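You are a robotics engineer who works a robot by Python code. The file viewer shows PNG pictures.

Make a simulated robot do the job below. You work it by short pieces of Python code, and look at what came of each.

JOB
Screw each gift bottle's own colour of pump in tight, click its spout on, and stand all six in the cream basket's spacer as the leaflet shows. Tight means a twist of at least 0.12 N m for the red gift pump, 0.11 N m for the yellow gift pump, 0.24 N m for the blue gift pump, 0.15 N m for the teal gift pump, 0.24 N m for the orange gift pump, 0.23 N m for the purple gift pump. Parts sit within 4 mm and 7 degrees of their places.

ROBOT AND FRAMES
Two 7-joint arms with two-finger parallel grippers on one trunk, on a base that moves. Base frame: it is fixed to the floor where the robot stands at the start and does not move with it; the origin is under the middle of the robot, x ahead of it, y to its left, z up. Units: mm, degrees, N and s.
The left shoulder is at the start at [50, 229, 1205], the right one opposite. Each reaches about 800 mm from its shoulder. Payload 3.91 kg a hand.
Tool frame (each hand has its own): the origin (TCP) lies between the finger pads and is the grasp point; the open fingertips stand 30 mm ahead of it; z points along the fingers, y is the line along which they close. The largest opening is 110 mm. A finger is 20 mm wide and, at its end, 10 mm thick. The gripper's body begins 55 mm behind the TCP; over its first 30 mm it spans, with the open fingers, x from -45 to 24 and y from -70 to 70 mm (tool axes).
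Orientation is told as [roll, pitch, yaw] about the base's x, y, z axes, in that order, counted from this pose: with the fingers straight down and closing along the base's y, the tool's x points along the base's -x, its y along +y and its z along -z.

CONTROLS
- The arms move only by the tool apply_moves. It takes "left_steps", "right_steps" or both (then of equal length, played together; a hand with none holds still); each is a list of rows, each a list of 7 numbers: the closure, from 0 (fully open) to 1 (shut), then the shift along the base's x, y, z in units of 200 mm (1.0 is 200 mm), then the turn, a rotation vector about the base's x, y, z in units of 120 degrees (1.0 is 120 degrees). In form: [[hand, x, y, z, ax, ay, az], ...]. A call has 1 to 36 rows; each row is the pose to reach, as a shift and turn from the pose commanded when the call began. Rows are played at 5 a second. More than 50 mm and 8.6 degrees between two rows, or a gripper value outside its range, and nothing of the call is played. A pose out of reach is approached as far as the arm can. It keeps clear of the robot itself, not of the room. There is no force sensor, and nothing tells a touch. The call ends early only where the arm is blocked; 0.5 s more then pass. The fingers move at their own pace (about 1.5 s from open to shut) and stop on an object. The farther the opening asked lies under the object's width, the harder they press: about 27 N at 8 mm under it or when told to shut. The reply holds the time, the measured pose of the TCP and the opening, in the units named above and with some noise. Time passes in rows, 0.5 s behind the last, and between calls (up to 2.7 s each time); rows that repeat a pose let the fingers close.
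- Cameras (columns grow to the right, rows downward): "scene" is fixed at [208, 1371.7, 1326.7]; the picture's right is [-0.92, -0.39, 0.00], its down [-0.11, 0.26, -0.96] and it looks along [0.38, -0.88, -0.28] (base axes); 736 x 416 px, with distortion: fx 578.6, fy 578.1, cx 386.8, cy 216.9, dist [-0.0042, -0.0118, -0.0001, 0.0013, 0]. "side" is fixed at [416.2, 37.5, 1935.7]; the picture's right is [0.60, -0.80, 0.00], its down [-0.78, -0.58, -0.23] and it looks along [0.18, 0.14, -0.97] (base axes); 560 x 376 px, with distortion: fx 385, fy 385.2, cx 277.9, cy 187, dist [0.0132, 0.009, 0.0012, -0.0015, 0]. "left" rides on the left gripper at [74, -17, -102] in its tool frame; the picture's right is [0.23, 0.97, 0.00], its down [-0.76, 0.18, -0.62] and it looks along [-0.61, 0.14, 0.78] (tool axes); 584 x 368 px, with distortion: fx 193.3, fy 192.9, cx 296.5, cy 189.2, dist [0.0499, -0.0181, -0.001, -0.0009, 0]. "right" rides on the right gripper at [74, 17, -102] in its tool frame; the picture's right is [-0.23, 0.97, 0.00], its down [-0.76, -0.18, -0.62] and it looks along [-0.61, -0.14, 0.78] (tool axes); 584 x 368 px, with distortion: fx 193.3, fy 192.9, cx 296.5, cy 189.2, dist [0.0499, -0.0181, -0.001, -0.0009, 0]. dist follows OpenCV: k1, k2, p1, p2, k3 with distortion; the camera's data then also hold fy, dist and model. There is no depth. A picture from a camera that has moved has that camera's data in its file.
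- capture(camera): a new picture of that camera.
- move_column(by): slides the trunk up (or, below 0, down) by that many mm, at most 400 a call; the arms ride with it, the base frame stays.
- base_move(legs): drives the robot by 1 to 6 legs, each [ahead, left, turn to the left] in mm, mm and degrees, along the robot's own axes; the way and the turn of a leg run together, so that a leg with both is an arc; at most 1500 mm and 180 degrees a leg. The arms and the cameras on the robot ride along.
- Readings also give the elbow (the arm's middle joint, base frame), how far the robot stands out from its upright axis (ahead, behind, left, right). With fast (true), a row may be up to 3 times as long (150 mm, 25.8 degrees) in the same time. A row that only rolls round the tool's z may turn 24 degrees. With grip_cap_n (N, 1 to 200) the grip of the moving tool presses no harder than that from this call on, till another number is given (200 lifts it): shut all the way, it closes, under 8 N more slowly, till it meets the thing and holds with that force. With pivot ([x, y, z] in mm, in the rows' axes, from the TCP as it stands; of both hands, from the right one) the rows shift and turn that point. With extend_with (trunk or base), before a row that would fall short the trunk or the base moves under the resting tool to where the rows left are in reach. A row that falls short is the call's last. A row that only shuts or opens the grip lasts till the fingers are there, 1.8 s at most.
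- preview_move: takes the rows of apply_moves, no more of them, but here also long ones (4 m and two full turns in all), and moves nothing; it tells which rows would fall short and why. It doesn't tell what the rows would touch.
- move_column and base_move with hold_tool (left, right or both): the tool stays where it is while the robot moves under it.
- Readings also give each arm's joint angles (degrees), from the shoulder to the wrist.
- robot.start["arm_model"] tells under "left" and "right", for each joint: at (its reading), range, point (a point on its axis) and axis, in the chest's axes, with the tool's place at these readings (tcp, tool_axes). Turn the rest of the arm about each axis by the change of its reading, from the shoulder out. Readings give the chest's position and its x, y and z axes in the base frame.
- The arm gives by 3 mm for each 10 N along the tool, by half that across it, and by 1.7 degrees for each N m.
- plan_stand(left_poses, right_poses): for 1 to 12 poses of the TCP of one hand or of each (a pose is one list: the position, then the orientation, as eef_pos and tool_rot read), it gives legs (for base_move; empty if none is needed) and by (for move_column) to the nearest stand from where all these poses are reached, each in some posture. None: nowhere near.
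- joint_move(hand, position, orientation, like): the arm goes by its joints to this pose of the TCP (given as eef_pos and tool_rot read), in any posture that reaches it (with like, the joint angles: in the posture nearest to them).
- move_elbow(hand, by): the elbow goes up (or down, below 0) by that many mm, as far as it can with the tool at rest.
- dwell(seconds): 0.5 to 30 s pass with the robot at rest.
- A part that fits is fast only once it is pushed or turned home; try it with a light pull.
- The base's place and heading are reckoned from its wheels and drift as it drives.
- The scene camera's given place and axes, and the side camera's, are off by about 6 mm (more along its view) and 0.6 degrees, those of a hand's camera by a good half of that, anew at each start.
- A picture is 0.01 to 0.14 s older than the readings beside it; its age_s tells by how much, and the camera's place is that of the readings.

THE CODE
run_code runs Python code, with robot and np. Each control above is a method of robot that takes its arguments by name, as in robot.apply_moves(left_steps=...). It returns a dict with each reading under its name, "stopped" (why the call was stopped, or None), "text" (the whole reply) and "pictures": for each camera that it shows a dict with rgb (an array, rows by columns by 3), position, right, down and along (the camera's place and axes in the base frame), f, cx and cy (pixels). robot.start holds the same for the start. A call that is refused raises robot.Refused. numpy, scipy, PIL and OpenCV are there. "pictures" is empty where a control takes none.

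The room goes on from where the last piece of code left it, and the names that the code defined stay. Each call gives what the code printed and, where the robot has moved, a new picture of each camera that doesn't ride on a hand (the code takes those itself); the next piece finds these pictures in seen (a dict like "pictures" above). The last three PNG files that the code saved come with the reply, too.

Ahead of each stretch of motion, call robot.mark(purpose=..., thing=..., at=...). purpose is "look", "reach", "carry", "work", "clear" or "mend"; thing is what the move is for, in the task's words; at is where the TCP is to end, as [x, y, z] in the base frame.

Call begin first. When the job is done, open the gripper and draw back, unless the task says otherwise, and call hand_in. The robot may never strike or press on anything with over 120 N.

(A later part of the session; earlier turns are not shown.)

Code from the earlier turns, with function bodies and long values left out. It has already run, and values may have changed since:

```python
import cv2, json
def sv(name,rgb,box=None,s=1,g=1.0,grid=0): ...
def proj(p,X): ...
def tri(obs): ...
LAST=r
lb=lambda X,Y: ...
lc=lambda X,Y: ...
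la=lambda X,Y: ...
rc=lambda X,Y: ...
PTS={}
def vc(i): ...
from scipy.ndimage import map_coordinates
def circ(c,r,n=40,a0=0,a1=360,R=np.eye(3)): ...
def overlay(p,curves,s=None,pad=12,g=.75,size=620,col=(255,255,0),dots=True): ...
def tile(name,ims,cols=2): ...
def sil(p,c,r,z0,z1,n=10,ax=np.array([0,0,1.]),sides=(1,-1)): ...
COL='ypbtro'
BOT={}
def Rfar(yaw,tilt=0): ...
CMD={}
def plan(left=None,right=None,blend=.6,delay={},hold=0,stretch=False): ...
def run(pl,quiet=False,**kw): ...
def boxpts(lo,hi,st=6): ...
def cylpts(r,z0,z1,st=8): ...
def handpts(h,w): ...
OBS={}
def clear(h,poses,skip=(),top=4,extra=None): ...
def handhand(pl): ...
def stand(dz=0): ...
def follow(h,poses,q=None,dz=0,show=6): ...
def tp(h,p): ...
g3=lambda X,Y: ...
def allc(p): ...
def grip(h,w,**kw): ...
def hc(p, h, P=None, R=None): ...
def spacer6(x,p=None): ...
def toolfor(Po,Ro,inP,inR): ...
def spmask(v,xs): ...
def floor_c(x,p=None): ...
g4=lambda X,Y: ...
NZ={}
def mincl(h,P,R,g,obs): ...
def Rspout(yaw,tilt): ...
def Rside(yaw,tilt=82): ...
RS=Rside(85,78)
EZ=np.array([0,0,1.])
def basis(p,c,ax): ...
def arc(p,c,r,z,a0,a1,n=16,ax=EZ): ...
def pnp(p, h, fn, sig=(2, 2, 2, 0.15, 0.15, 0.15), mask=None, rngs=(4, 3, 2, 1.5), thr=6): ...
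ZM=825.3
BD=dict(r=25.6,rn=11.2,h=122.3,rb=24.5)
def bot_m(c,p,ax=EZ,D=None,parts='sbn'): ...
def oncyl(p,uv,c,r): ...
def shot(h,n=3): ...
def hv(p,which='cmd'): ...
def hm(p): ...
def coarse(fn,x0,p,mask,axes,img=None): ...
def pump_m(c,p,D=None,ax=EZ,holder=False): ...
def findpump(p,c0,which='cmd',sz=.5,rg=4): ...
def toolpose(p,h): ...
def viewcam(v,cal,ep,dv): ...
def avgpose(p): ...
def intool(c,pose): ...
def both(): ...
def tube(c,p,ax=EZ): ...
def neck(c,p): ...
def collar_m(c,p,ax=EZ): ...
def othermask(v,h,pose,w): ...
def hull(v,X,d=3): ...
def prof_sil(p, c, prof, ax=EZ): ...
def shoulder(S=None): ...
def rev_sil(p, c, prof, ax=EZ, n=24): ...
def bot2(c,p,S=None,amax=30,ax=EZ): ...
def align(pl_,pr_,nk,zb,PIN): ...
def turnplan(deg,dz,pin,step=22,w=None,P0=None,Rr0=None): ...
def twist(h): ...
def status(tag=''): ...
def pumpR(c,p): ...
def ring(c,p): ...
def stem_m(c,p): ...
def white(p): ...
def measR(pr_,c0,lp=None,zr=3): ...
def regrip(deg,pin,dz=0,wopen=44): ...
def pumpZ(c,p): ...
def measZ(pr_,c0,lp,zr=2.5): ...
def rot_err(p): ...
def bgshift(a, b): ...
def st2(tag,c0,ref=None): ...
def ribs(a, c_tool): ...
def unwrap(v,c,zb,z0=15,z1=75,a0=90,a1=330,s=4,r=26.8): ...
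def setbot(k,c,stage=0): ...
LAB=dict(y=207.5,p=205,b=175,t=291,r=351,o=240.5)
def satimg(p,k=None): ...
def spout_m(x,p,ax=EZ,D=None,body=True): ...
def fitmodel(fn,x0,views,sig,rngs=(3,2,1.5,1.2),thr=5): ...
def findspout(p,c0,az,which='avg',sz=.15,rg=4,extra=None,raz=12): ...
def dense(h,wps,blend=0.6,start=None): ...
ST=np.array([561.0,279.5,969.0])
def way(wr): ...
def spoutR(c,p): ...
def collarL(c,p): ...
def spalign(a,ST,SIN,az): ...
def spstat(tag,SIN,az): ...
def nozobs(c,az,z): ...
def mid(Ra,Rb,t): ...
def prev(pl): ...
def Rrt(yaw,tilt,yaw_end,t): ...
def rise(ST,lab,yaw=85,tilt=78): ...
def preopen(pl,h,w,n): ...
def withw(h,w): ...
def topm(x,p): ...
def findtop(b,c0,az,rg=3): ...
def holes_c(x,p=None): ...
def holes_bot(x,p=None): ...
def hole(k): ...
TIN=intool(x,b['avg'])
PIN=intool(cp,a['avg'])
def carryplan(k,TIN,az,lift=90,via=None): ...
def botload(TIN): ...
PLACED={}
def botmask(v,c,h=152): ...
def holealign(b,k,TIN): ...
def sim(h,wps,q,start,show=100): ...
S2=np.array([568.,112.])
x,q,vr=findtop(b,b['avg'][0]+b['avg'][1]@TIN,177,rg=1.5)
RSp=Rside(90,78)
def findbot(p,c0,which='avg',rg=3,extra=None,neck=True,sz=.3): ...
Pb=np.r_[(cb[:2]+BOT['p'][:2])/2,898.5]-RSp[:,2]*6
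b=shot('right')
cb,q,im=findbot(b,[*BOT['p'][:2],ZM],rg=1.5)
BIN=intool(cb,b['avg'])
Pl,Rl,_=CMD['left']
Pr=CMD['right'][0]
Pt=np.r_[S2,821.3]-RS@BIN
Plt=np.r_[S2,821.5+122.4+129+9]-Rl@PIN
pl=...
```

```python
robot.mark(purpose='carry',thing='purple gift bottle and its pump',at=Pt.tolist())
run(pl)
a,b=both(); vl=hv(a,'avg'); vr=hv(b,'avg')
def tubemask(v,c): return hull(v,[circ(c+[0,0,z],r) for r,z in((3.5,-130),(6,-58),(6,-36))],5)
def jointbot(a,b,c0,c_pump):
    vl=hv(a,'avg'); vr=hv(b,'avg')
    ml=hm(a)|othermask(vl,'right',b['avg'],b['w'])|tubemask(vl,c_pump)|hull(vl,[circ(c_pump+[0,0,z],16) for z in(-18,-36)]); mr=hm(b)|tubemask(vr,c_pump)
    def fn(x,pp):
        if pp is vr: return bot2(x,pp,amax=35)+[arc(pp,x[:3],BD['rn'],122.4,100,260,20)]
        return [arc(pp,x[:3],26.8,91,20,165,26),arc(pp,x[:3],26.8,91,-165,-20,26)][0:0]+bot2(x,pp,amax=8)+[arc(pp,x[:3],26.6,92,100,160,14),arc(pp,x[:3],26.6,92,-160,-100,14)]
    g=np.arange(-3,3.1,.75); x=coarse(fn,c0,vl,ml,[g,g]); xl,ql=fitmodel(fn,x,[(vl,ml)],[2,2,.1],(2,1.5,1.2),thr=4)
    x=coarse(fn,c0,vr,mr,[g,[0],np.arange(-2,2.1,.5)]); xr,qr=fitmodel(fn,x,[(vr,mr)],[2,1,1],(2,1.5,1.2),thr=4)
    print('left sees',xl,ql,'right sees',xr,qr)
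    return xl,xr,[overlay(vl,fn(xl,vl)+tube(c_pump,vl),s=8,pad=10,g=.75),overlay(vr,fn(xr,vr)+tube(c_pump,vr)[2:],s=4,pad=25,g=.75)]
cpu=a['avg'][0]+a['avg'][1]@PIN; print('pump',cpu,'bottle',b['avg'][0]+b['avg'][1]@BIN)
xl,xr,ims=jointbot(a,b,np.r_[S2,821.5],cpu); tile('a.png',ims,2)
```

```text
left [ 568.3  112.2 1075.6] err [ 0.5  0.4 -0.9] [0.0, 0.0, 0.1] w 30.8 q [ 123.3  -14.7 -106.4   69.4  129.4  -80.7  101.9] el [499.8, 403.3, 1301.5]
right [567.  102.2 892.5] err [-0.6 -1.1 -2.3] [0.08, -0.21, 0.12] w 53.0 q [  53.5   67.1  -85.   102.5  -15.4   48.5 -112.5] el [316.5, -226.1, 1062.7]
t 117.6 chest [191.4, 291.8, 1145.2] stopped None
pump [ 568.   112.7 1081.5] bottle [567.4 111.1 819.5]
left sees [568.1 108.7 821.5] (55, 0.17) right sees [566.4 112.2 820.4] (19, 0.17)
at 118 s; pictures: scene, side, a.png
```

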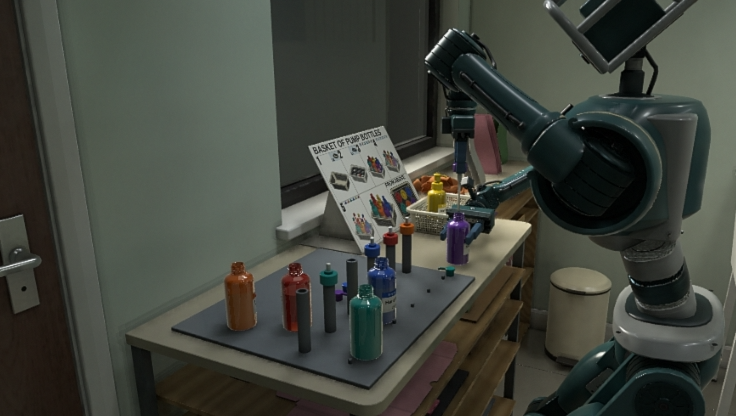

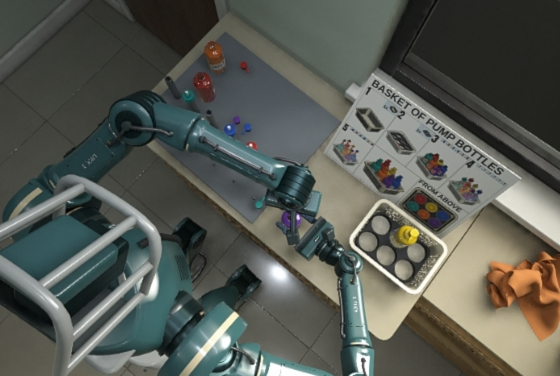

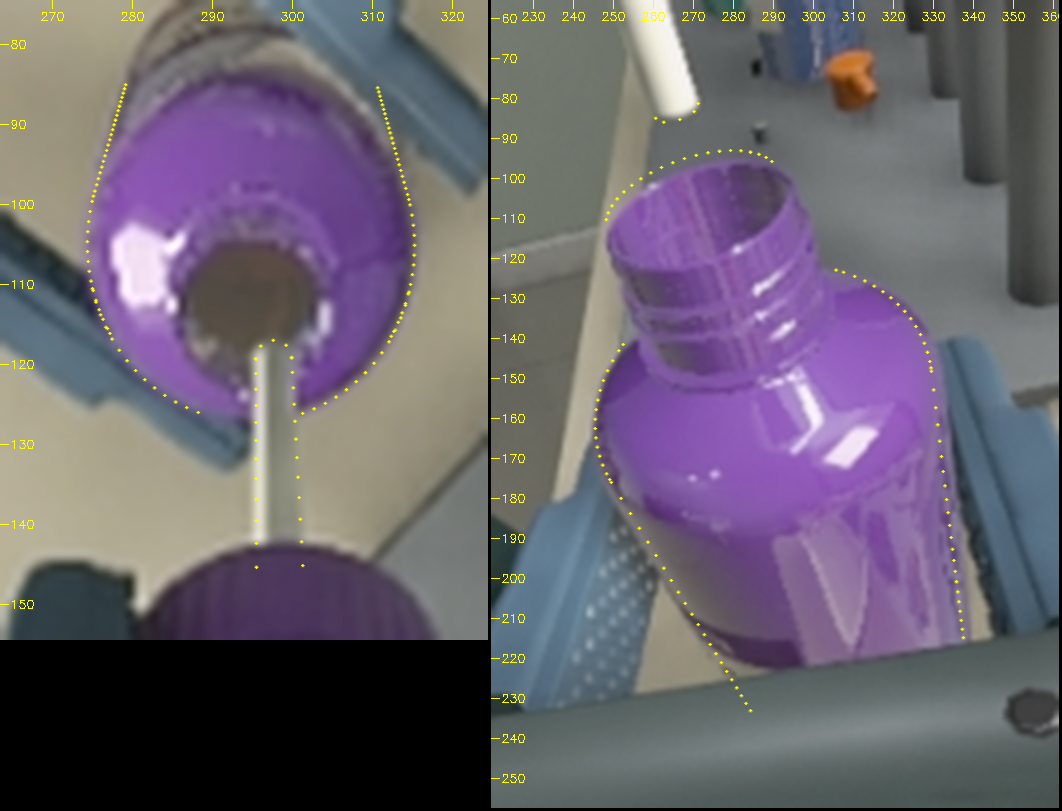

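```python
print('leaflet corner',tri([(vc(4),la(428,872)),(vc(5),rc(160,925)),(vc(0),lb(68,465)),(vc(1),lc(808,578))]))
v1=vc(1); A,B=PTS['mat_fl'],PTS['mat_bl']; zs=np.arange(832,812,-.5); prof=[]
for z in zs:
    X=A+np.linspace(.1,.9,80)[:,None]*(B-A); X[:,2]=z; uv=proj(v1,X); prof.append(map_coordinates(v1['rgb'].astype(float).mean(2),[uv[:,1],uv[:,0]],order=3).mean())
print([(z,round(p_)) for z,p_ in zip(zs,prof)])
def jointbot(a,b,c0,c_pump,sz=1.0):
    vl=hv(a,'avg'); vr=hv(b,'avg')
    ml=hm(a)|othermask(vl,'right',b['avg'],b['w'])|tubemask(vl,c_pump)|hull(vl,[circ(c_pump+[0,0,z],16) for z in(-18,-36)]); mr=hm(b)|tubemask(vr,c_pump)
    def fn(x,pp):
        if pp is vr: return bot2(x,pp,amax=35)+[arc(pp,x[:3],BD['rn']+.1,122.4,95,265,30)]+sil(pp,x[:3],BD['rn'],119,122,3)
        return bot2(x,pp,amax=8)+[arc(pp,x[:3],26.6,92,100,160,14),arc(pp,x[:3],26.6,92,-160,-100,14)]
    g=np.arange(-4,4.1,.75); xl=coarse(fn,c0,vl,ml,[g,g]); xl,ql=fitmodel(fn,xl,[(vl,ml)],[2,2,.1],(2,1.5,1.2),thr=4)
    x=coarse(fn,xl,vr,mr,[np.arange(-2.4,2.5,.6),[0],np.arange(-3,3.1,.5)]); xr,qr=fitmodel(fn,x,[(vr,mr)],[2,.3,2],(2,1.5,1.2),thr=4)
    x,q=fitmodel(fn,xr,[(vl,ml),(vr,mr)],[2,2,2],(2,1.5,1.2),thr=4)
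    print('left sees',xl,ql,'right sees',xr,qr,'joint',x,q)
    return x,[overlay(vl,fn(x,vl)+tube(c_pump,vl),s=8,pad=10,g=.75),overlay(vr,fn(x,vr)+tube(c_pump,vr)[2:],s=4,pad=25,g=.75)]
cb,ims=jointbot(a,b,np.r_[S2,820],cpu); tile('a.png',ims,2)
```

```text
leaflet corner (array([804. , 152.6, 822.1]), array([-0. ,  0.1,  0. , -1. ,  0.3, -0.1, -0.3, -0.4]))
[(np.float64(832.0), 71), (np.float64(831.5), 72), (np.float64(831.0), 72), (np.float64(830.5), 72), (np.float64(830.0), 73), (np.float64(829.5), 73), (np.float64(829.0), 72), (np.float64(828.5), 71), (np.float64(828.0), 68), (np.float64(827.5), 63), (np.float64(827.0), 57), (np.float64(826.5), 49), (np.float64(826.0), 41), (np.float64(825.5), 34), (np.float64(825.0), 27), (np.float64(824.5), 22), (np.float64(824.0), 18), (np.float64(823.5), 16), (np.float64(823.0), 15), (np.float64(822.5), 14), (np.float64(822.0), 15), (np.float64(821.5), 18), (np.float64(821.0), 23), (np.float64(820.5), 30), (np.float64(820.0), 38), (np.float64(819.5), 48), (np.float64(819.0), 56), (np.float64(818.5), 63), (np.float64(818.0), 68), (np.float64(817.5), 70), (np.float64(817.0), 72), (np.float64(816.5), 73), (np.float64(816.0), 75), (np.float64(815.5), 76), (np.float64(815.0), 78), (np.float64(814.5), 80), (np.float64(814.0), 82), (np.float64(813.5), 83), (np.float64(813.0), 84), (np.float64(812.5), 85)]
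left sees [568.3 108.9 820. ] (55, 0.18) right sees [566.7 108.9 821.8] (19, 0.25) joint [566.9 108.2 822.1] (75, 0.2)
at 118 s; pictures: a.png
```

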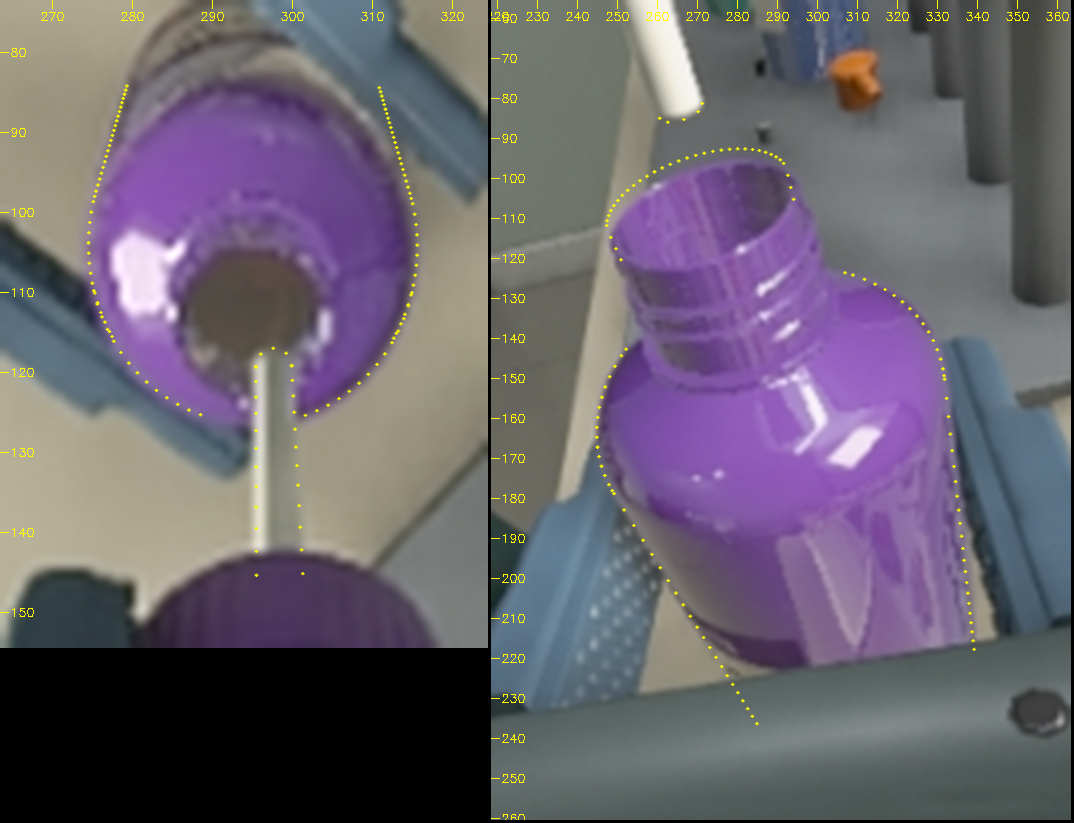

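```python
ZT=819.4
def hull(v,X,d=3):
    X=np.vstack(X); D=X-v['position']; X=X[(D@v['along'])>0.5*np.linalg.norm(D,axis=1)]
    m=np.zeros(v['rgb'].shape[:2],np.uint8)
    if len(X)>2: cv2.fillConvexPoly(m,cv2.convexHull(proj(v,X).round().astype(np.int32)),1)
    return cv2.dilate(m,np.ones((d,d),np.uint8))>0
def tubemask(v,c): return hull(v,[circ(c+[0,0,z],3.5) for z in np.linspace(-130,-56,10)],5)|hull(v,[circ(c+[0,0,z],6) for z in(-58,-47,-36)],5)
cb,ims=jointbot(a,b,np.r_[S2,ZT],cpu); tile('a.png',ims,2)
```

```text
left sees [568.5 109.1 819.4] (55, 0.17) right sees [566.8 109.  820.3] (57, 0.42) joint [567.  108.5 820.5] (109, 0.27)
at 118 s; pictures: a.png
```

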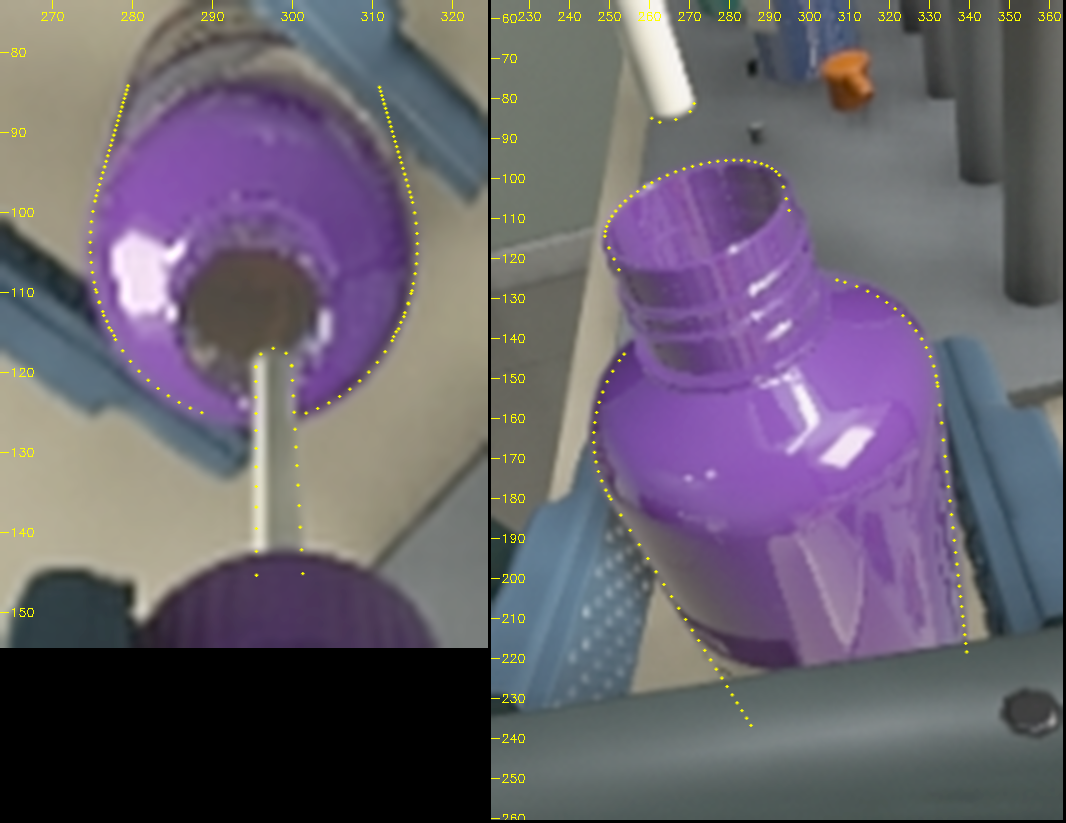

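```python
def insert1(cb,cpu,a,rdz=0):
    Pl=CMD['left'][0]; e=a['avg'][0]-Pl; d=np.r_[cb[:2]-cpu[:2]+.5*e[:2],0]; dz=(cb[2]+rdz+122.4+35.8+4.5)-cpu[2]+.5*e[2]
    pl=plan(left=[(Pl+d+[0,0,-6],None,None,8),(Pl+d+[0,0,-28],None,None,18),(Pl+d+[0,0,dz+12],None,None,28),(Pl+d+[0,0,dz],None,None,14)],right=[(CMD['right'][0]+[0,0,rdz],None)] if rdz else None,blend=.5)
    run(pl)
def align(pl_,pr_,nk,PIN):
    vl=hv(pl_,'avg'); vr=hv(pr_,'avg'); c=pl_['avg'][0]+pl_['avg'][1]@PIN
    ml=hm(pl_)|othermask(vl,'right',pr_['avg'],pr_['w'])|hull(vl,[circ(c+[0,0,z],16) for z in(-18,-36)])
    mr=hm(pr_)|othermask(vr,'left',pl_['avg'],pl_['w']+1)
    br,q1=fitmodel(lambda x,pp:bot2(x,pp,amax=35),nk,[(vr,mr|hull(vr,[circ(c+[0,0,z],16) for z in(-18,-36)]))],[1,.3,.5],(2.5,2,1.5),thr=4)
    fn=lambda x,pp:collar_m(x,pp); cr=coarse(fn,c,vr,mr,[np.arange(-2,2.1,.4),[0],np.arange(-1.5,1.6,.5)]); cr,q2=fitmodel(fn,cr,[(vr,mr)],[1,.3,1],(2,1.5),thr=4)
    fn=lambda x,pp:bot2(x,pp,amax=8)+[arc(pp,x[:3],26.6,92,100,130,8),arc(pp,x[:3],26.6,92,-130,-100,8)]
    bl,q3=fitmodel(fn,nk,[(vl,ml)],[1.5,1.5,.1],(2.5,2,1.5),thr=4)
    rows=[];rhs=[]
    for v,dl in((vr,br-cr),(vl,bl-c)):
        t=basis(v,np.array(c),EZ)[1][:2]; rows.append(t); rhs.append(t@dl[:2])
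    d0=(np.array(nk)-c)[:2]; A=np.vstack([np.array(rows)/.4,np.eye(2)/1.0]); b=np.r_[np.array(rhs)/.4,d0/1.0]; d=np.linalg.lstsq(A,b,rcond=None)[0]
    print('R: bottle',br,q1,'collar',cr,q2,'| L: bottle',bl,q3,'collar',c,'| lateral',np.round(rhs,2).tolist(),'prior',d0,'-> move',np.round(d,2).tolist(),'track',pl_['avg'][0]-CMD['left'][0])
    return d,cr,br,[overlay(vl,pump_m(c,vl)+fn(bl,vl),s=6,pad=15,g=.7),overlay(vr,collar_m(cr,vr)[:5]+bot2(br,vr,amax=35),s=4,pad=15,g=.8)]
robot.mark(purpose='carry',thing='purple gift pump',at=[*cb[:2],965.])
insert1(cb,cpu,a,rdz=-1); NB=np.r_[cb[:2],ZT+.3]
a,b=both(); d,cr,br,ims=align(a,b,NB,PIN); tile('a.png',ims,2)
```

```text
left [568.3 107.4 977.1] err [ 1.5 -0.6  0. ] [0.0, 0.0, 0.1] w 30.8 q [ 114.4  -17.4 -113.3   72.8  123.3  -70.3  105.3] el [513.9, 389.0, 1257.7]
right [566.7 102.1 893. ] err [-0.9 -1.2 -0.8] [0.08, -0.21, 0.12] w 53.0 q [  53.4   67.   -85.   102.3  -15.3   48.5 -112.6] el [316.5, -226.1, 1062.7]
t 119.3 chest [191.4, 291.7, 1145.4] stopped None
R: bottle [567.8 108.5 820.1] (19, 0.7) collar [566.9 106.8 983.2] (20, 0.12) | L: bottle [567.9 107.5 819.7] (48, 0.23) collar [568.  106.7 981.8] | lateral [1.06, -0.67] prior [-1.   1.7] -> move [0.68, 1.46] track [ 1.  -1.4 -0.6]
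at 119 s; pictures: scene, side, a.png
```

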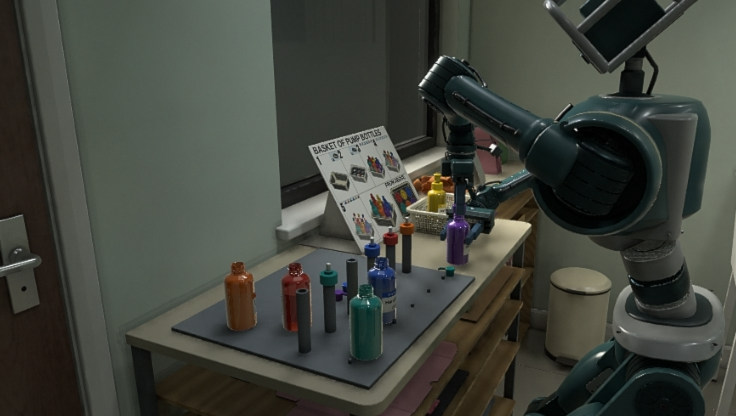

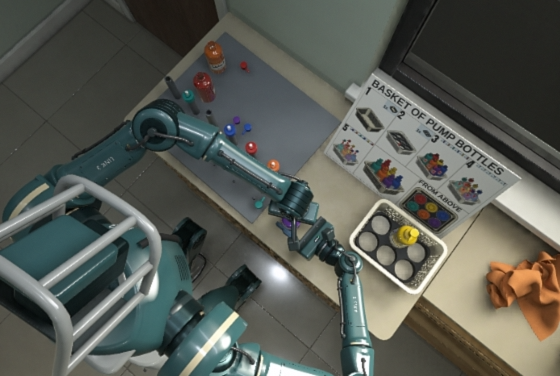

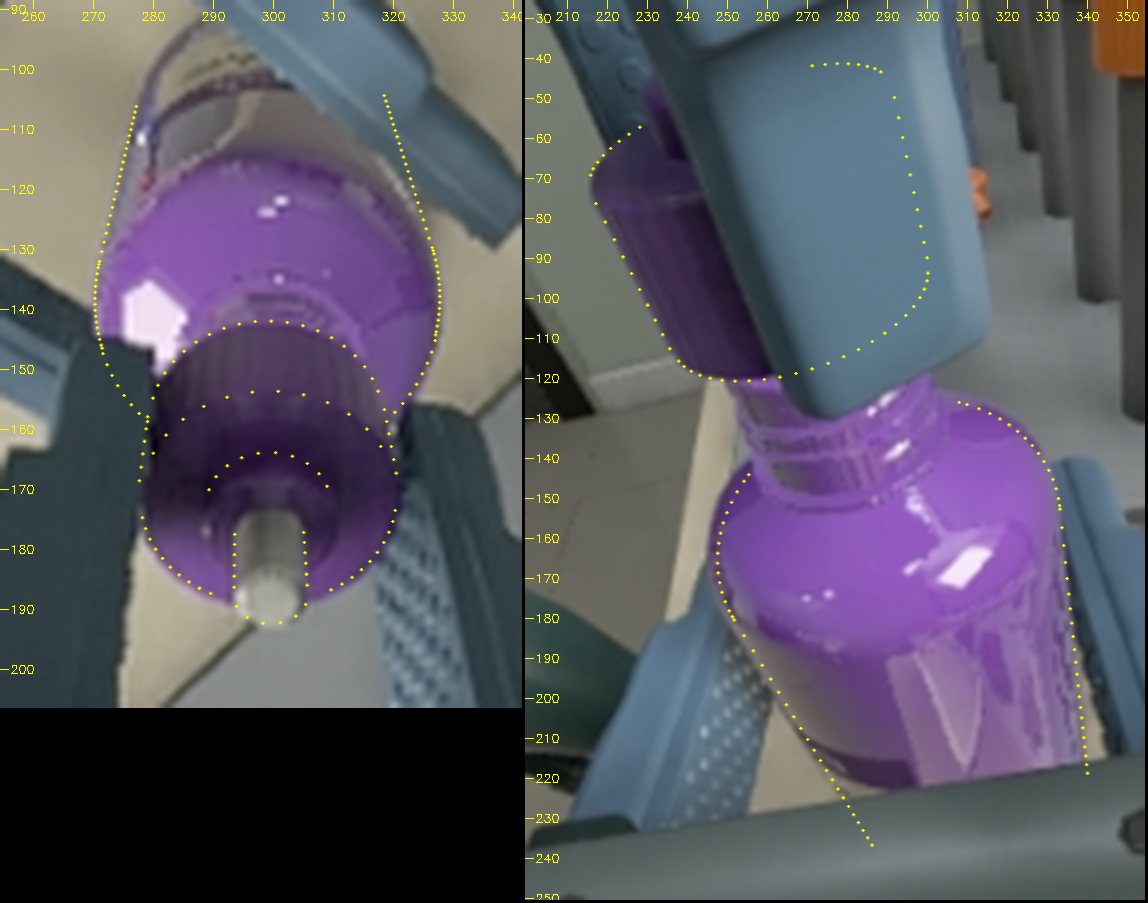

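```python
Pc=CMD['left'][0]; robot.mark(purpose='work',thing='purple gift pump',at=(Pc+[0,0,-20]).tolist())
run(plan(left=[(Pc+[.3,.5,-3],None,None,4),(Pc+[.3,.5,-16.3],None,None,5)],blend=.4))
def hgt(a,b,NB):
    c=a['avg'][0]+a['avg'][1]@PIN; vr=hv(b,'avg'); mr=hm(b)|othermask(vr,'left',a['avg'],a['w']+1)
    fn=lambda x,pp:collar_m(x,pp)+pumpZ(x,pp)[1:3]; c0=np.r_[NB[:2],c[2]]
    cr=coarse(fn,c0,vr,mr,[np.arange(-1.2,1.3,.4),[0],np.arange(-2,2.1,.4)]); cr,q=fitmodel(fn,cr,[(vr,mr)],[.5,.1,1],(1.5,1.2),thr=3)
    print('stem by left',c,'by right',np.round(cr,2).tolist(),q,'height %.1f'%(cr[2]-NB[2]),'| L',a['avg'][0]-CMD['left'][0],np.round(rot_err(a),2).tolist(),'| R',b['avg'][0]-CMD['right'][0],np.round(rot_err(b),2).tolist(),'J7',LAST['left_joint angles'][6],'w',a['w'],b['w'])
    return cr,overlay(vr,fn(cr,vr),s=5,pad=22,g=.75)
a,b=both(); cr,im=hgt(a,b,NB); tile('a.png',[im,sv(None,a['rgb'],(250,105,350,205),5,.7)],2)
```

```text
left [568.7 108.3 962.2] err [ 1.6 -0.2  1.4] [0.0, 0.0, 0.1] w 30.8 q [ 112.   -17.2 -113.3   73.1  120.6  -69.8  106.2] el [521.4, 390.7, 1244.4]
t 120.8 chest [191.4, 291.8, 1145.2] stopped None
stem by left [568.8 108.4 967.2] by right [568.27, 108.46, 967.94] (19, 0.12) height 148.2 | L [ 1.5 -0.2  1.1] [-0.02, -0.08, 0.12] | R [ 0.7 -1.1 -1.8] [0.18, -0.07, 0.13] J7 106.2 w 30.8 53.0
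at 121 s; pictures: scene, side, a.png
```

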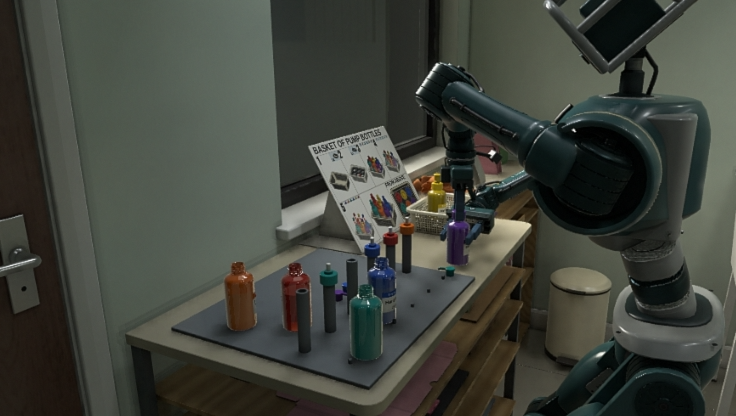

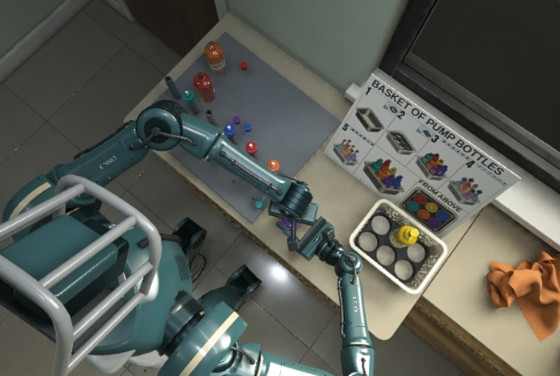

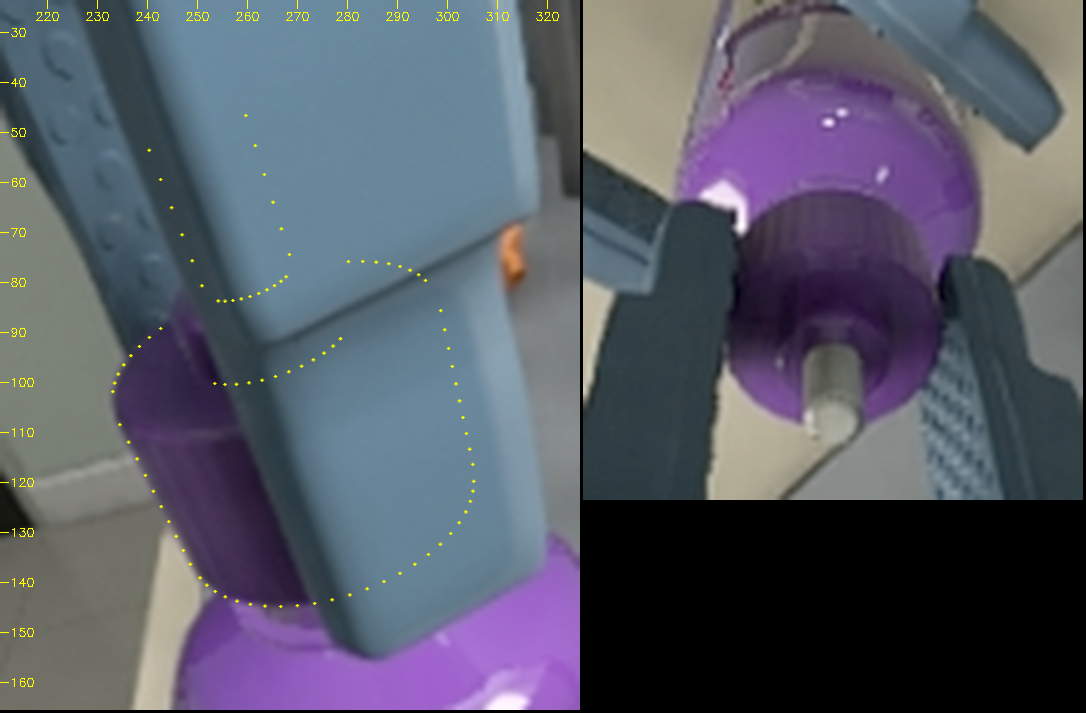

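```python
def stroke(deg,dz):
    run({'left':turnplan(deg,dz,PIN)},quiet=True)
    a,b=both(); cr,im=hgt(a,b,NB); return a,b,cr,im
a,b,cr,im=stroke(262,-2.3); ims=[im]
assert cr[2]-NB[2]<147.0 and abs(rot_err(b)[2])<.5
ax=np.r_[NB[:2]+[.5,0],0]; P0,Rr0,_=CMD['left']
def regrip2(deg,xy,z,wopen=44):
    P0,Rr0,_=CMD['left']; tgt=np.r_[xy,z]; t=turnplan(-deg,0,(0,0),step=23,w=wopen); n=len(t)
    rows=[(P0,Rr0,wopen)]+[(P0+(tgt-P0)*(i+1)/n,R,g) for i,(P,R,g) in enumerate(t)]
    return rows+[(tgt,rows[-1][1],20)]
rows=regrip2(300,NB[:2]+[.3,0],cr[2]-3.0); handhand({'left':rows}); run({'left':rows})
a,b=both(); cl,q,vl=findpump(a,np.r_[NB[:2],cr[2]],'avg',sz=.3,rg=2.4); PIN=intool(cl,a['avg']); print(cl,q,PIN); cr,im=hgt(a,b,NB); ims+=[im,overlay(vl,pump_m(cl,vl),s=6,pad=20,g=.6)]
tile('a.png',ims,3)
```

```text
stem by left [567.5 107.7 965.2] by right [569.05, 108.44, 965.43] (50, 0.24) height 145.7 | L [ 0.2 -0.9  1.4] [0.02, 0.05, 0.34] | R [ 0.7 -0.6 -1.8] [0.01, 0.06, 0.01] J7 -150.0 w 30.8 53.0
hand-hand (19.0, 1)
left [568.6 107.9 962.7] err [ 1.3 -0.6  0.3] [0.1, 0.17, 0.1] w 31.0 q [ 112.1  -17.3 -113.4   73.1  120.9  -70.   144.1] el [523.0, 388.2, 1248.8]
t 127.9 chest [191.9, 291.5, 1144.4] stopped None
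[568.5 108.3 965.6] (61, 0.26) [-1.3  0.4 -2.6]
stem by left [568.5 108.3 965.6] by right [566.82, 108.45, 965.15] (39, 0.15) height 145.5 | L [ 0.8 -1.4  0.5] [0.14, 0.12, 0.07] | R [-1.1 -0.8 -2. ] [-0.12, -0.11, 0.04] J7 144.1 w 31.0 53.0
at 128 s; pictures: scene, side, a.png
```

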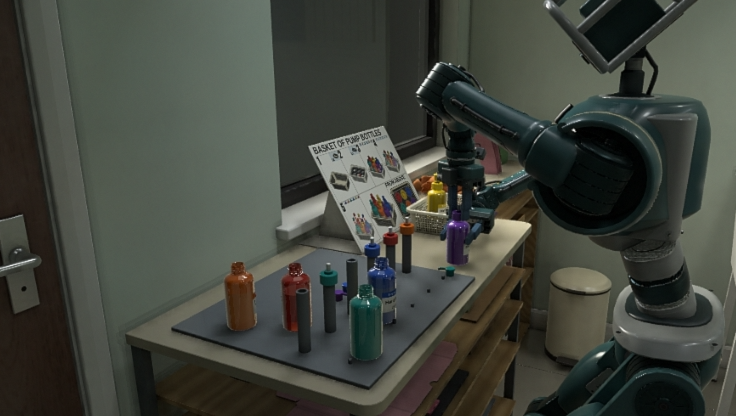

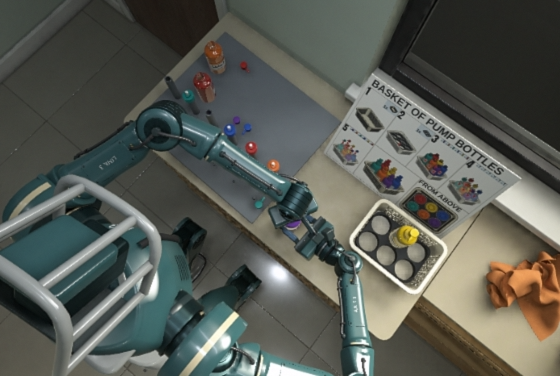

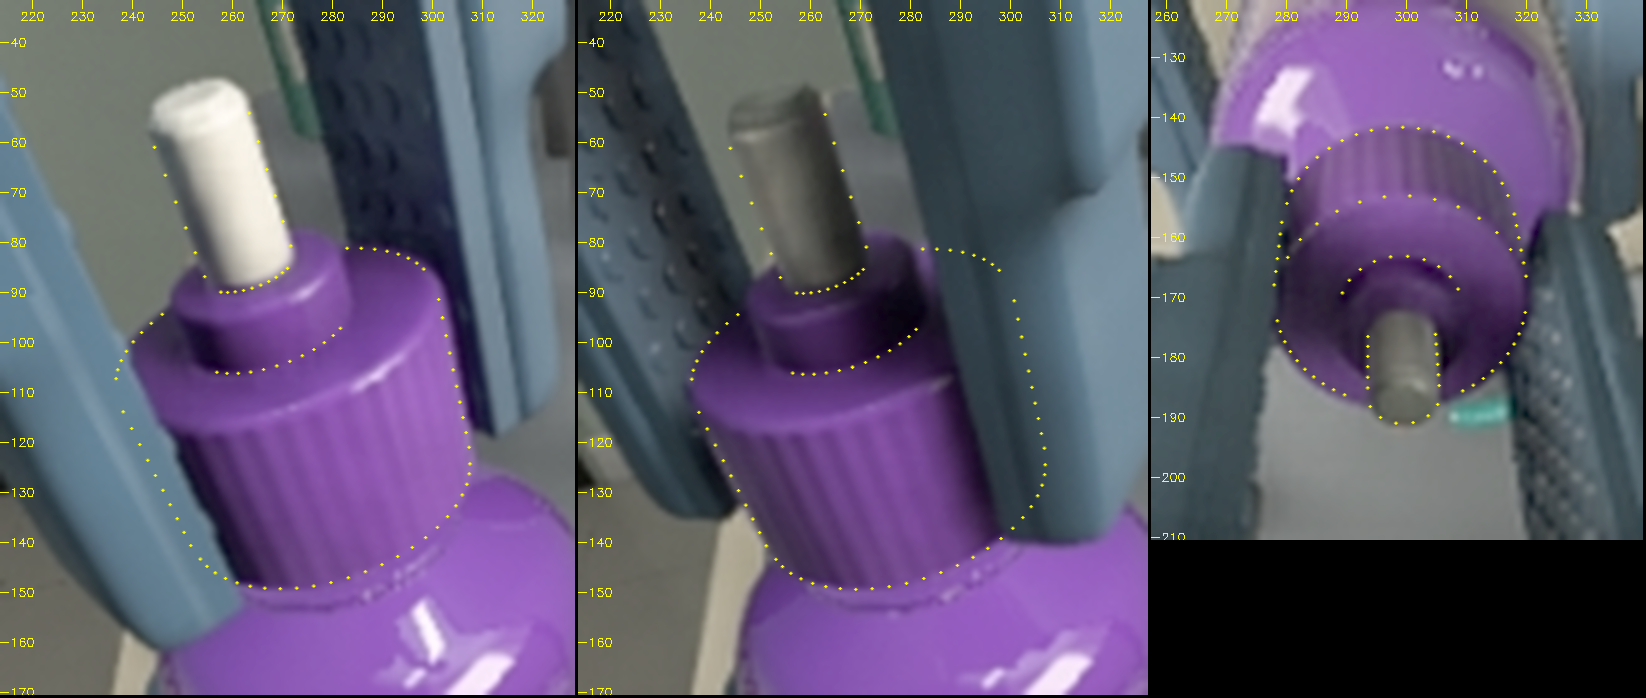

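```python
e0=(rot_err(a)[2],rot_err(b)[2])
a,b,cr,im=stroke(275,-2.6); print('twist Nm L %.2f R %.2f'%((rot_err(a)[2]-e0[0])/1.7,-(rot_err(b)[2]-e0[1])/1.7))
tile('a.png',[im,sv(None,a['rgb'],(250,105,350,205),5,.7)],2)
```

```text
stem by left [568.2 107.8 963.6] by right [568.54, 108.46, 963.32] (15, 0.2) height 143.6 | L [ 0.5 -1.9  1.2] [-0.19, 0.22, 0.72] | R [ 0.   0.1 -1.5] [-0.07, -0.23, -0.81] J7 -124.8 w 30.8 53.0
twist Nm L 0.38 R 0.50
at 131 s; pictures: scene, side, a.png
```

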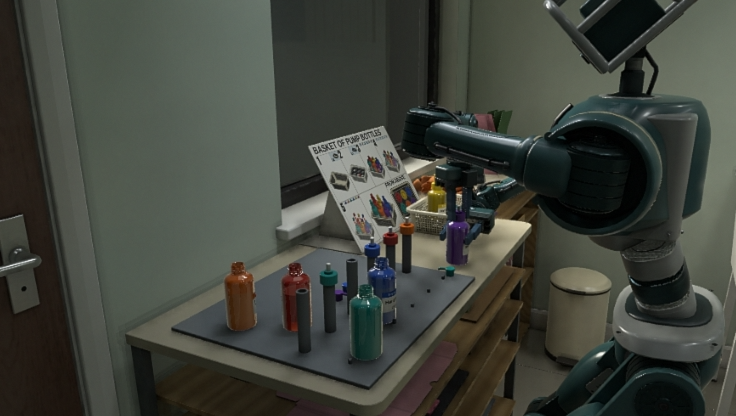

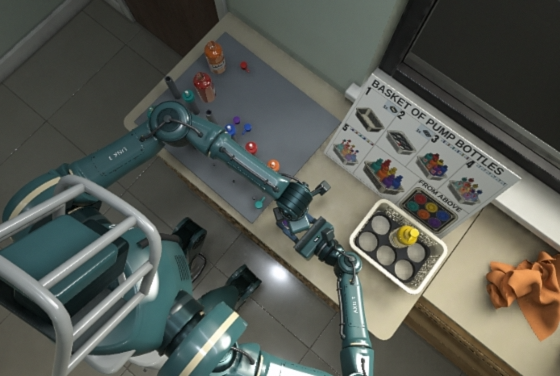

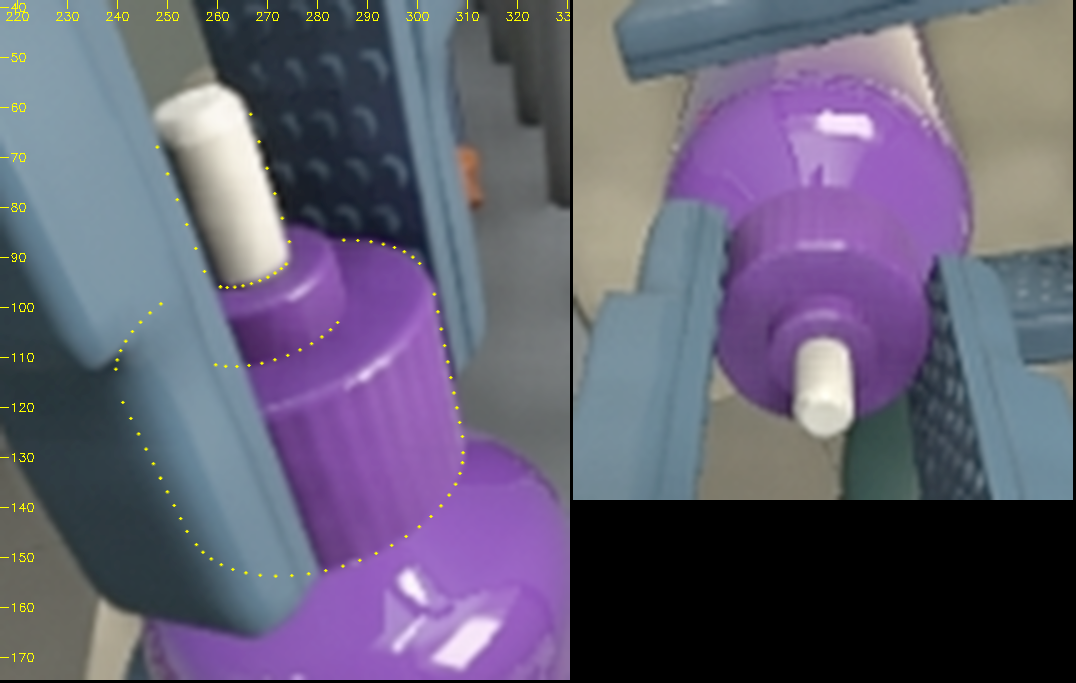

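```python
def release_pump(k):
    global ST
    robot.mark(purpose='clear',thing=NAME[k]+' gift pump',at=(CMD['left'][0]+[0,0,55]).tolist())
    grip('left',42,quiet=True); a,b=both(); cr,im=hgt(a,b,NB)
    cl,q,vl=findpump(a,cr,'avg',sz=.3,rg=2.4); print('left sees',cl,q)
    ST=np.r_[(cr[0]+cl[0])/2,(cl[1]+NB[1])/2,NB[2]+143.7]; setbot(k,np.r_[ST[:2],NB[2]],1); print('ST',ST)
    return im,unwrap(hv(b,'avg'),cr,NB[2],a0=200,a1=330),a,b
NAME=dict(y='yellow',p='purple',b='blue',t='teal',r='red',o='orange')
im,uw,a,b=release_pump('p'); tile('a.png',[im,uw],1)
def spoutopts(k,tilts=(0,8,-8,15,-15),w=32):
    obs={a_:b_ for a_,b_ in OBS.items() if a_!='sp_'+k}
    for tilt in tilts:
        out=[]
        for flip in(0,180):
            for dy in(-25,-12,0,12,25):
                yaw=(NZ[k]+flip+dy+270)%360-270; R=Rspout(yaw,tilt); P=PTS['sp_'+k]-[0,0,7]-R[:,2]*22
                out.append((mincl('left',P,R,w,obs),round(yaw)))
        print(k,tilt,sorted(out,reverse=True)[:4])
for k in COL:
    x_,y_,z_=PTS['stem_'+k]; OBS['hold_'+k]=[(x_,y_,10.5,z_-21)]
    if 'pump_'+k in OBS: OBS['pump_'+k]=[(x_,y_,15.8,z_-18),(x_,y_,8,z_-13),(x_,y_,4,z_)]
    if 'sp_'+k in OBS: x_,y_,z_=PTS['sp_'+k]; OBS['sp_'+k]=[(x_,y_,11,z_)]+nozobs((x_,y_),NZ[k],z_-1)
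spoutopts('p')
```

```text
stem by left [568.8 108.6 962. ] by right [568.06, 108.45, 964.56] (45, 0.23) height 144.9 | L [ 1.2 -1.2 -0.5] [-0.15, 0.08, 0.01] | R [-0.3 -0.  -0.2] [-0.08, -0.08, 0.15] J7 -125.6 w 42.2 53.0
left sees [568.5 107.2 964.6] (83, 0.29)
ST [568.3 107.8 963.4]
p 0 [((5.4, 'sp_b', 'finger'), -5), ((5.4, 'sp_b', 'finger'), -185), ((4.9, 'pump_b', 'body'), -173), ((4.0, 'sp_b', 'finger'), -161)]
p 8 [((5.5, 'sp_b', 'finger'), -173), ((5.4, 'sp_b', 'finger'), -185), ((4.1, 'sp_b', 'finger'), -148), ((3.9, 'sp_b', 'finger'), -161)]
p -8 [((5.5, 'sp_b', 'finger'), 7), ((5.4, 'sp_b', 'finger'), -5), ((4.1, 'sp_b', 'finger'), 32), ((3.9, 'sp_b', 'finger'), 19)]
p 15 [((5.5, 'sp_b', 'finger'), -173), ((5.4, 'sp_b', 'finger'), -185), ((3.8, 'sp_b', 'finger'), -161), ((3.6, 'sp_b', 'finger'), -148)]
p -15 [((5.5, 'sp_b', 'finger'), 7), ((5.4, 'sp_b', 'finger'), -5), ((3.8, 'sp_b', 'finger'), 19), ((3.6, 'sp_b', 'finger'), 32)]
at 132 s; pictures: scene, side, a.png
```

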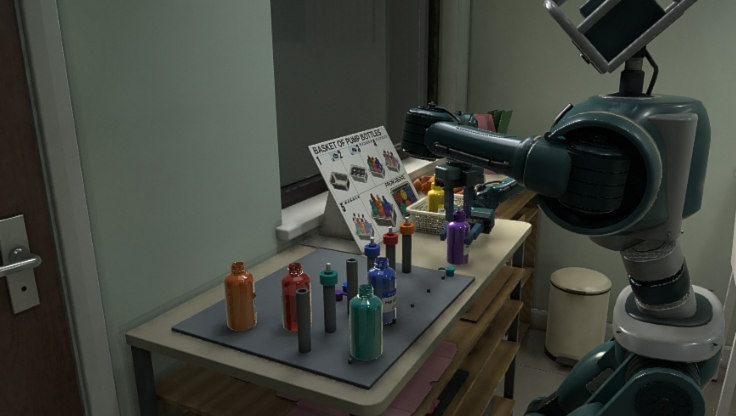

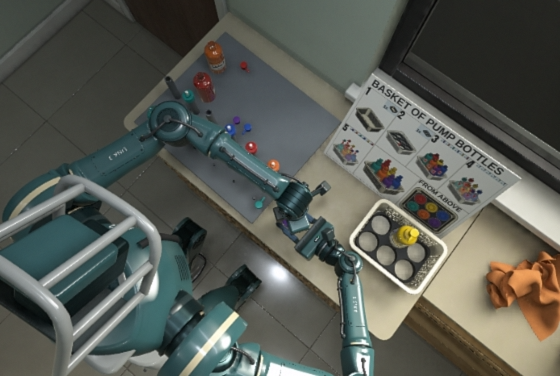

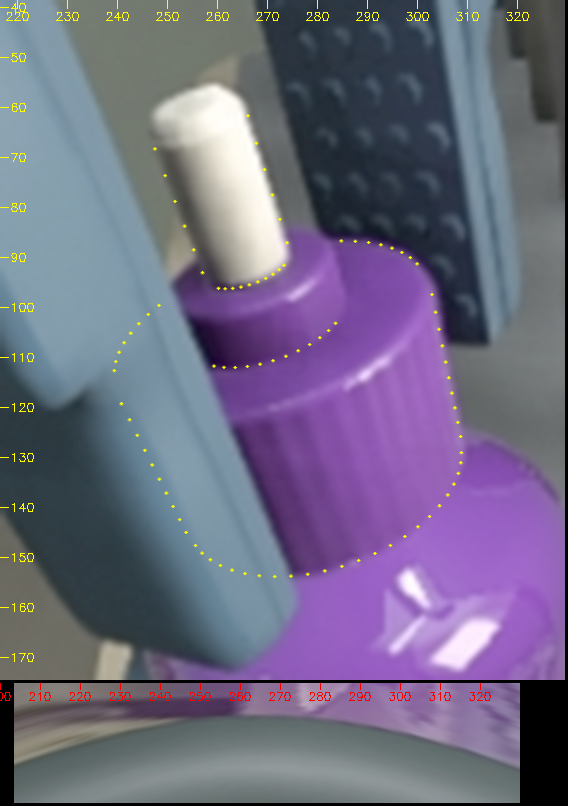

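```python
LAB['p']=197.5
def tospout(k,yaw,tilt=0,w=32,via=None,go=True,zc=1025):
    Pc,Rc,_=CMD['left']; R=Rspout(yaw,tilt); Ps=PTS['sp_'+k]-[0,0,7]-R[:,2]*22
    robot.mark(purpose='reach',thing=NAME[k]+' spout',at=Ps.tolist())
    w1=[(Pc+[0,0,50],None,42,25)]+(via or [])+[(np.r_[Ps[:2],zc],R,w),(Ps+[0,0,26],None,w,34)]
    pl=plan(left=w1,blend=.6); clear('left',pl['left'][2:],top=5); clear('left',[(Ps,R,w)],top=5); handhand(pl); prev(pl)
    if not go: return pl,Ps
    run(pl); a=shot('left'); a['avg']=avgpose(a); x,q,vl=findspout(a,PTS['sp_'+k],NZ[k]); print(x,q,'BA',PTS['sp_'+k],'track',a['avg'][0]-CMD['left'][0])
    tile('a.png',[overlay(vl,spout_m(x,vl),s=8,pad=45,g=.7)],1); return x,a
pl,Ps=tospout('p',-185,go=False)
```

```text
left clearance [('pump_b', (9.4, 'body', 14)), ('sp_p', (12.1, 'finger', 14)), ('sp_b', (12.2, 'finger', 14)), ('bot_p', (12.3, 'finger', 0)), ('hold_p', (13.8, 'body', 14))]
left clearance [('table', (4.0, 'finger', 0)), ('sp_p', (5.1, 'finger', 0)), ('sp_b', (5.5, 'finger', 0)), ('pump_b', (7.3, 'body', 0)), ('hold_p', (10.6, 'body', 0))]
hand-hand (24.4, 0)
17 rows: every row is in reach
at 132 s; pictures: scene, side
```

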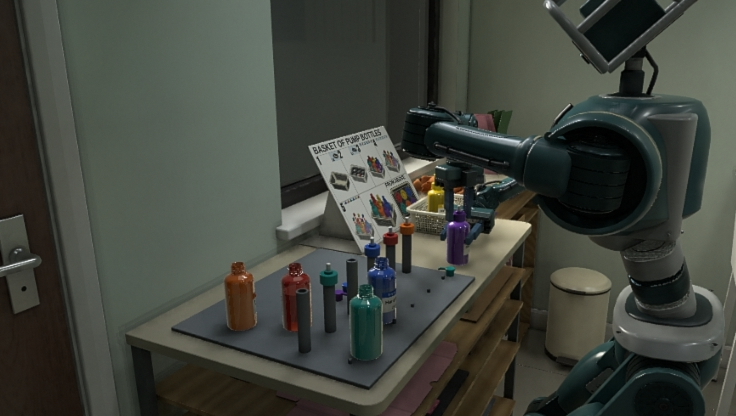

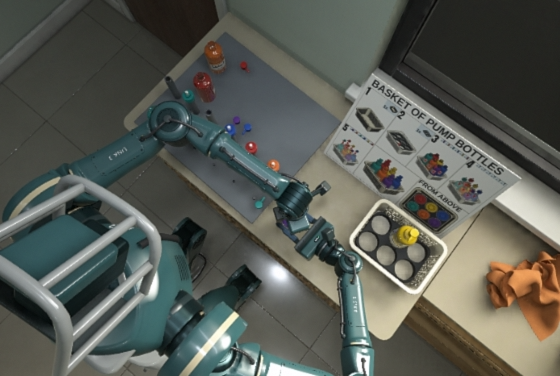

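```python
x,a=tospout('p',-185)
```

```text
left clearance [('pump_b', (9.4, 'body', 14)), ('sp_p', (12.1, 'finger', 14)), ('sp_b', (12.2, 'finger', 14)), ('bot_p', (12.3, 'finger', 0)), ('hold_p', (13.8, 'body', 14))]
left clearance [('table', (4.0, 'finger', 0)), ('sp_p', (5.1, 'finger', 0)), ('sp_b', (5.5, 'finger', 0)), ('pump_b', (7.3, 'body', 0)), ('hold_p', (10.6, 'body', 0))]
hand-hand (24.4, 0)
17 rows: every row is in reach
left [727.5 426.7 885.6] err [ 1.6 -0.1  0.3] [0.09, -0.11, 0.0] w 32.2 q [  89.    33.3 -100.8   83.    90.5  -78.6 -131.4] el [537.9, 654.1, 1134.6]
t 135.4 chest [191.3, 292.5, 1142.9] stopped None
[ 725.4  424.9  844.3 -173.9] (77, 0.19) BA [725.9 426.8 844.3] track [ 3.  -0.7  0.2]
at 135 s; pictures: scene, side, a.png
```

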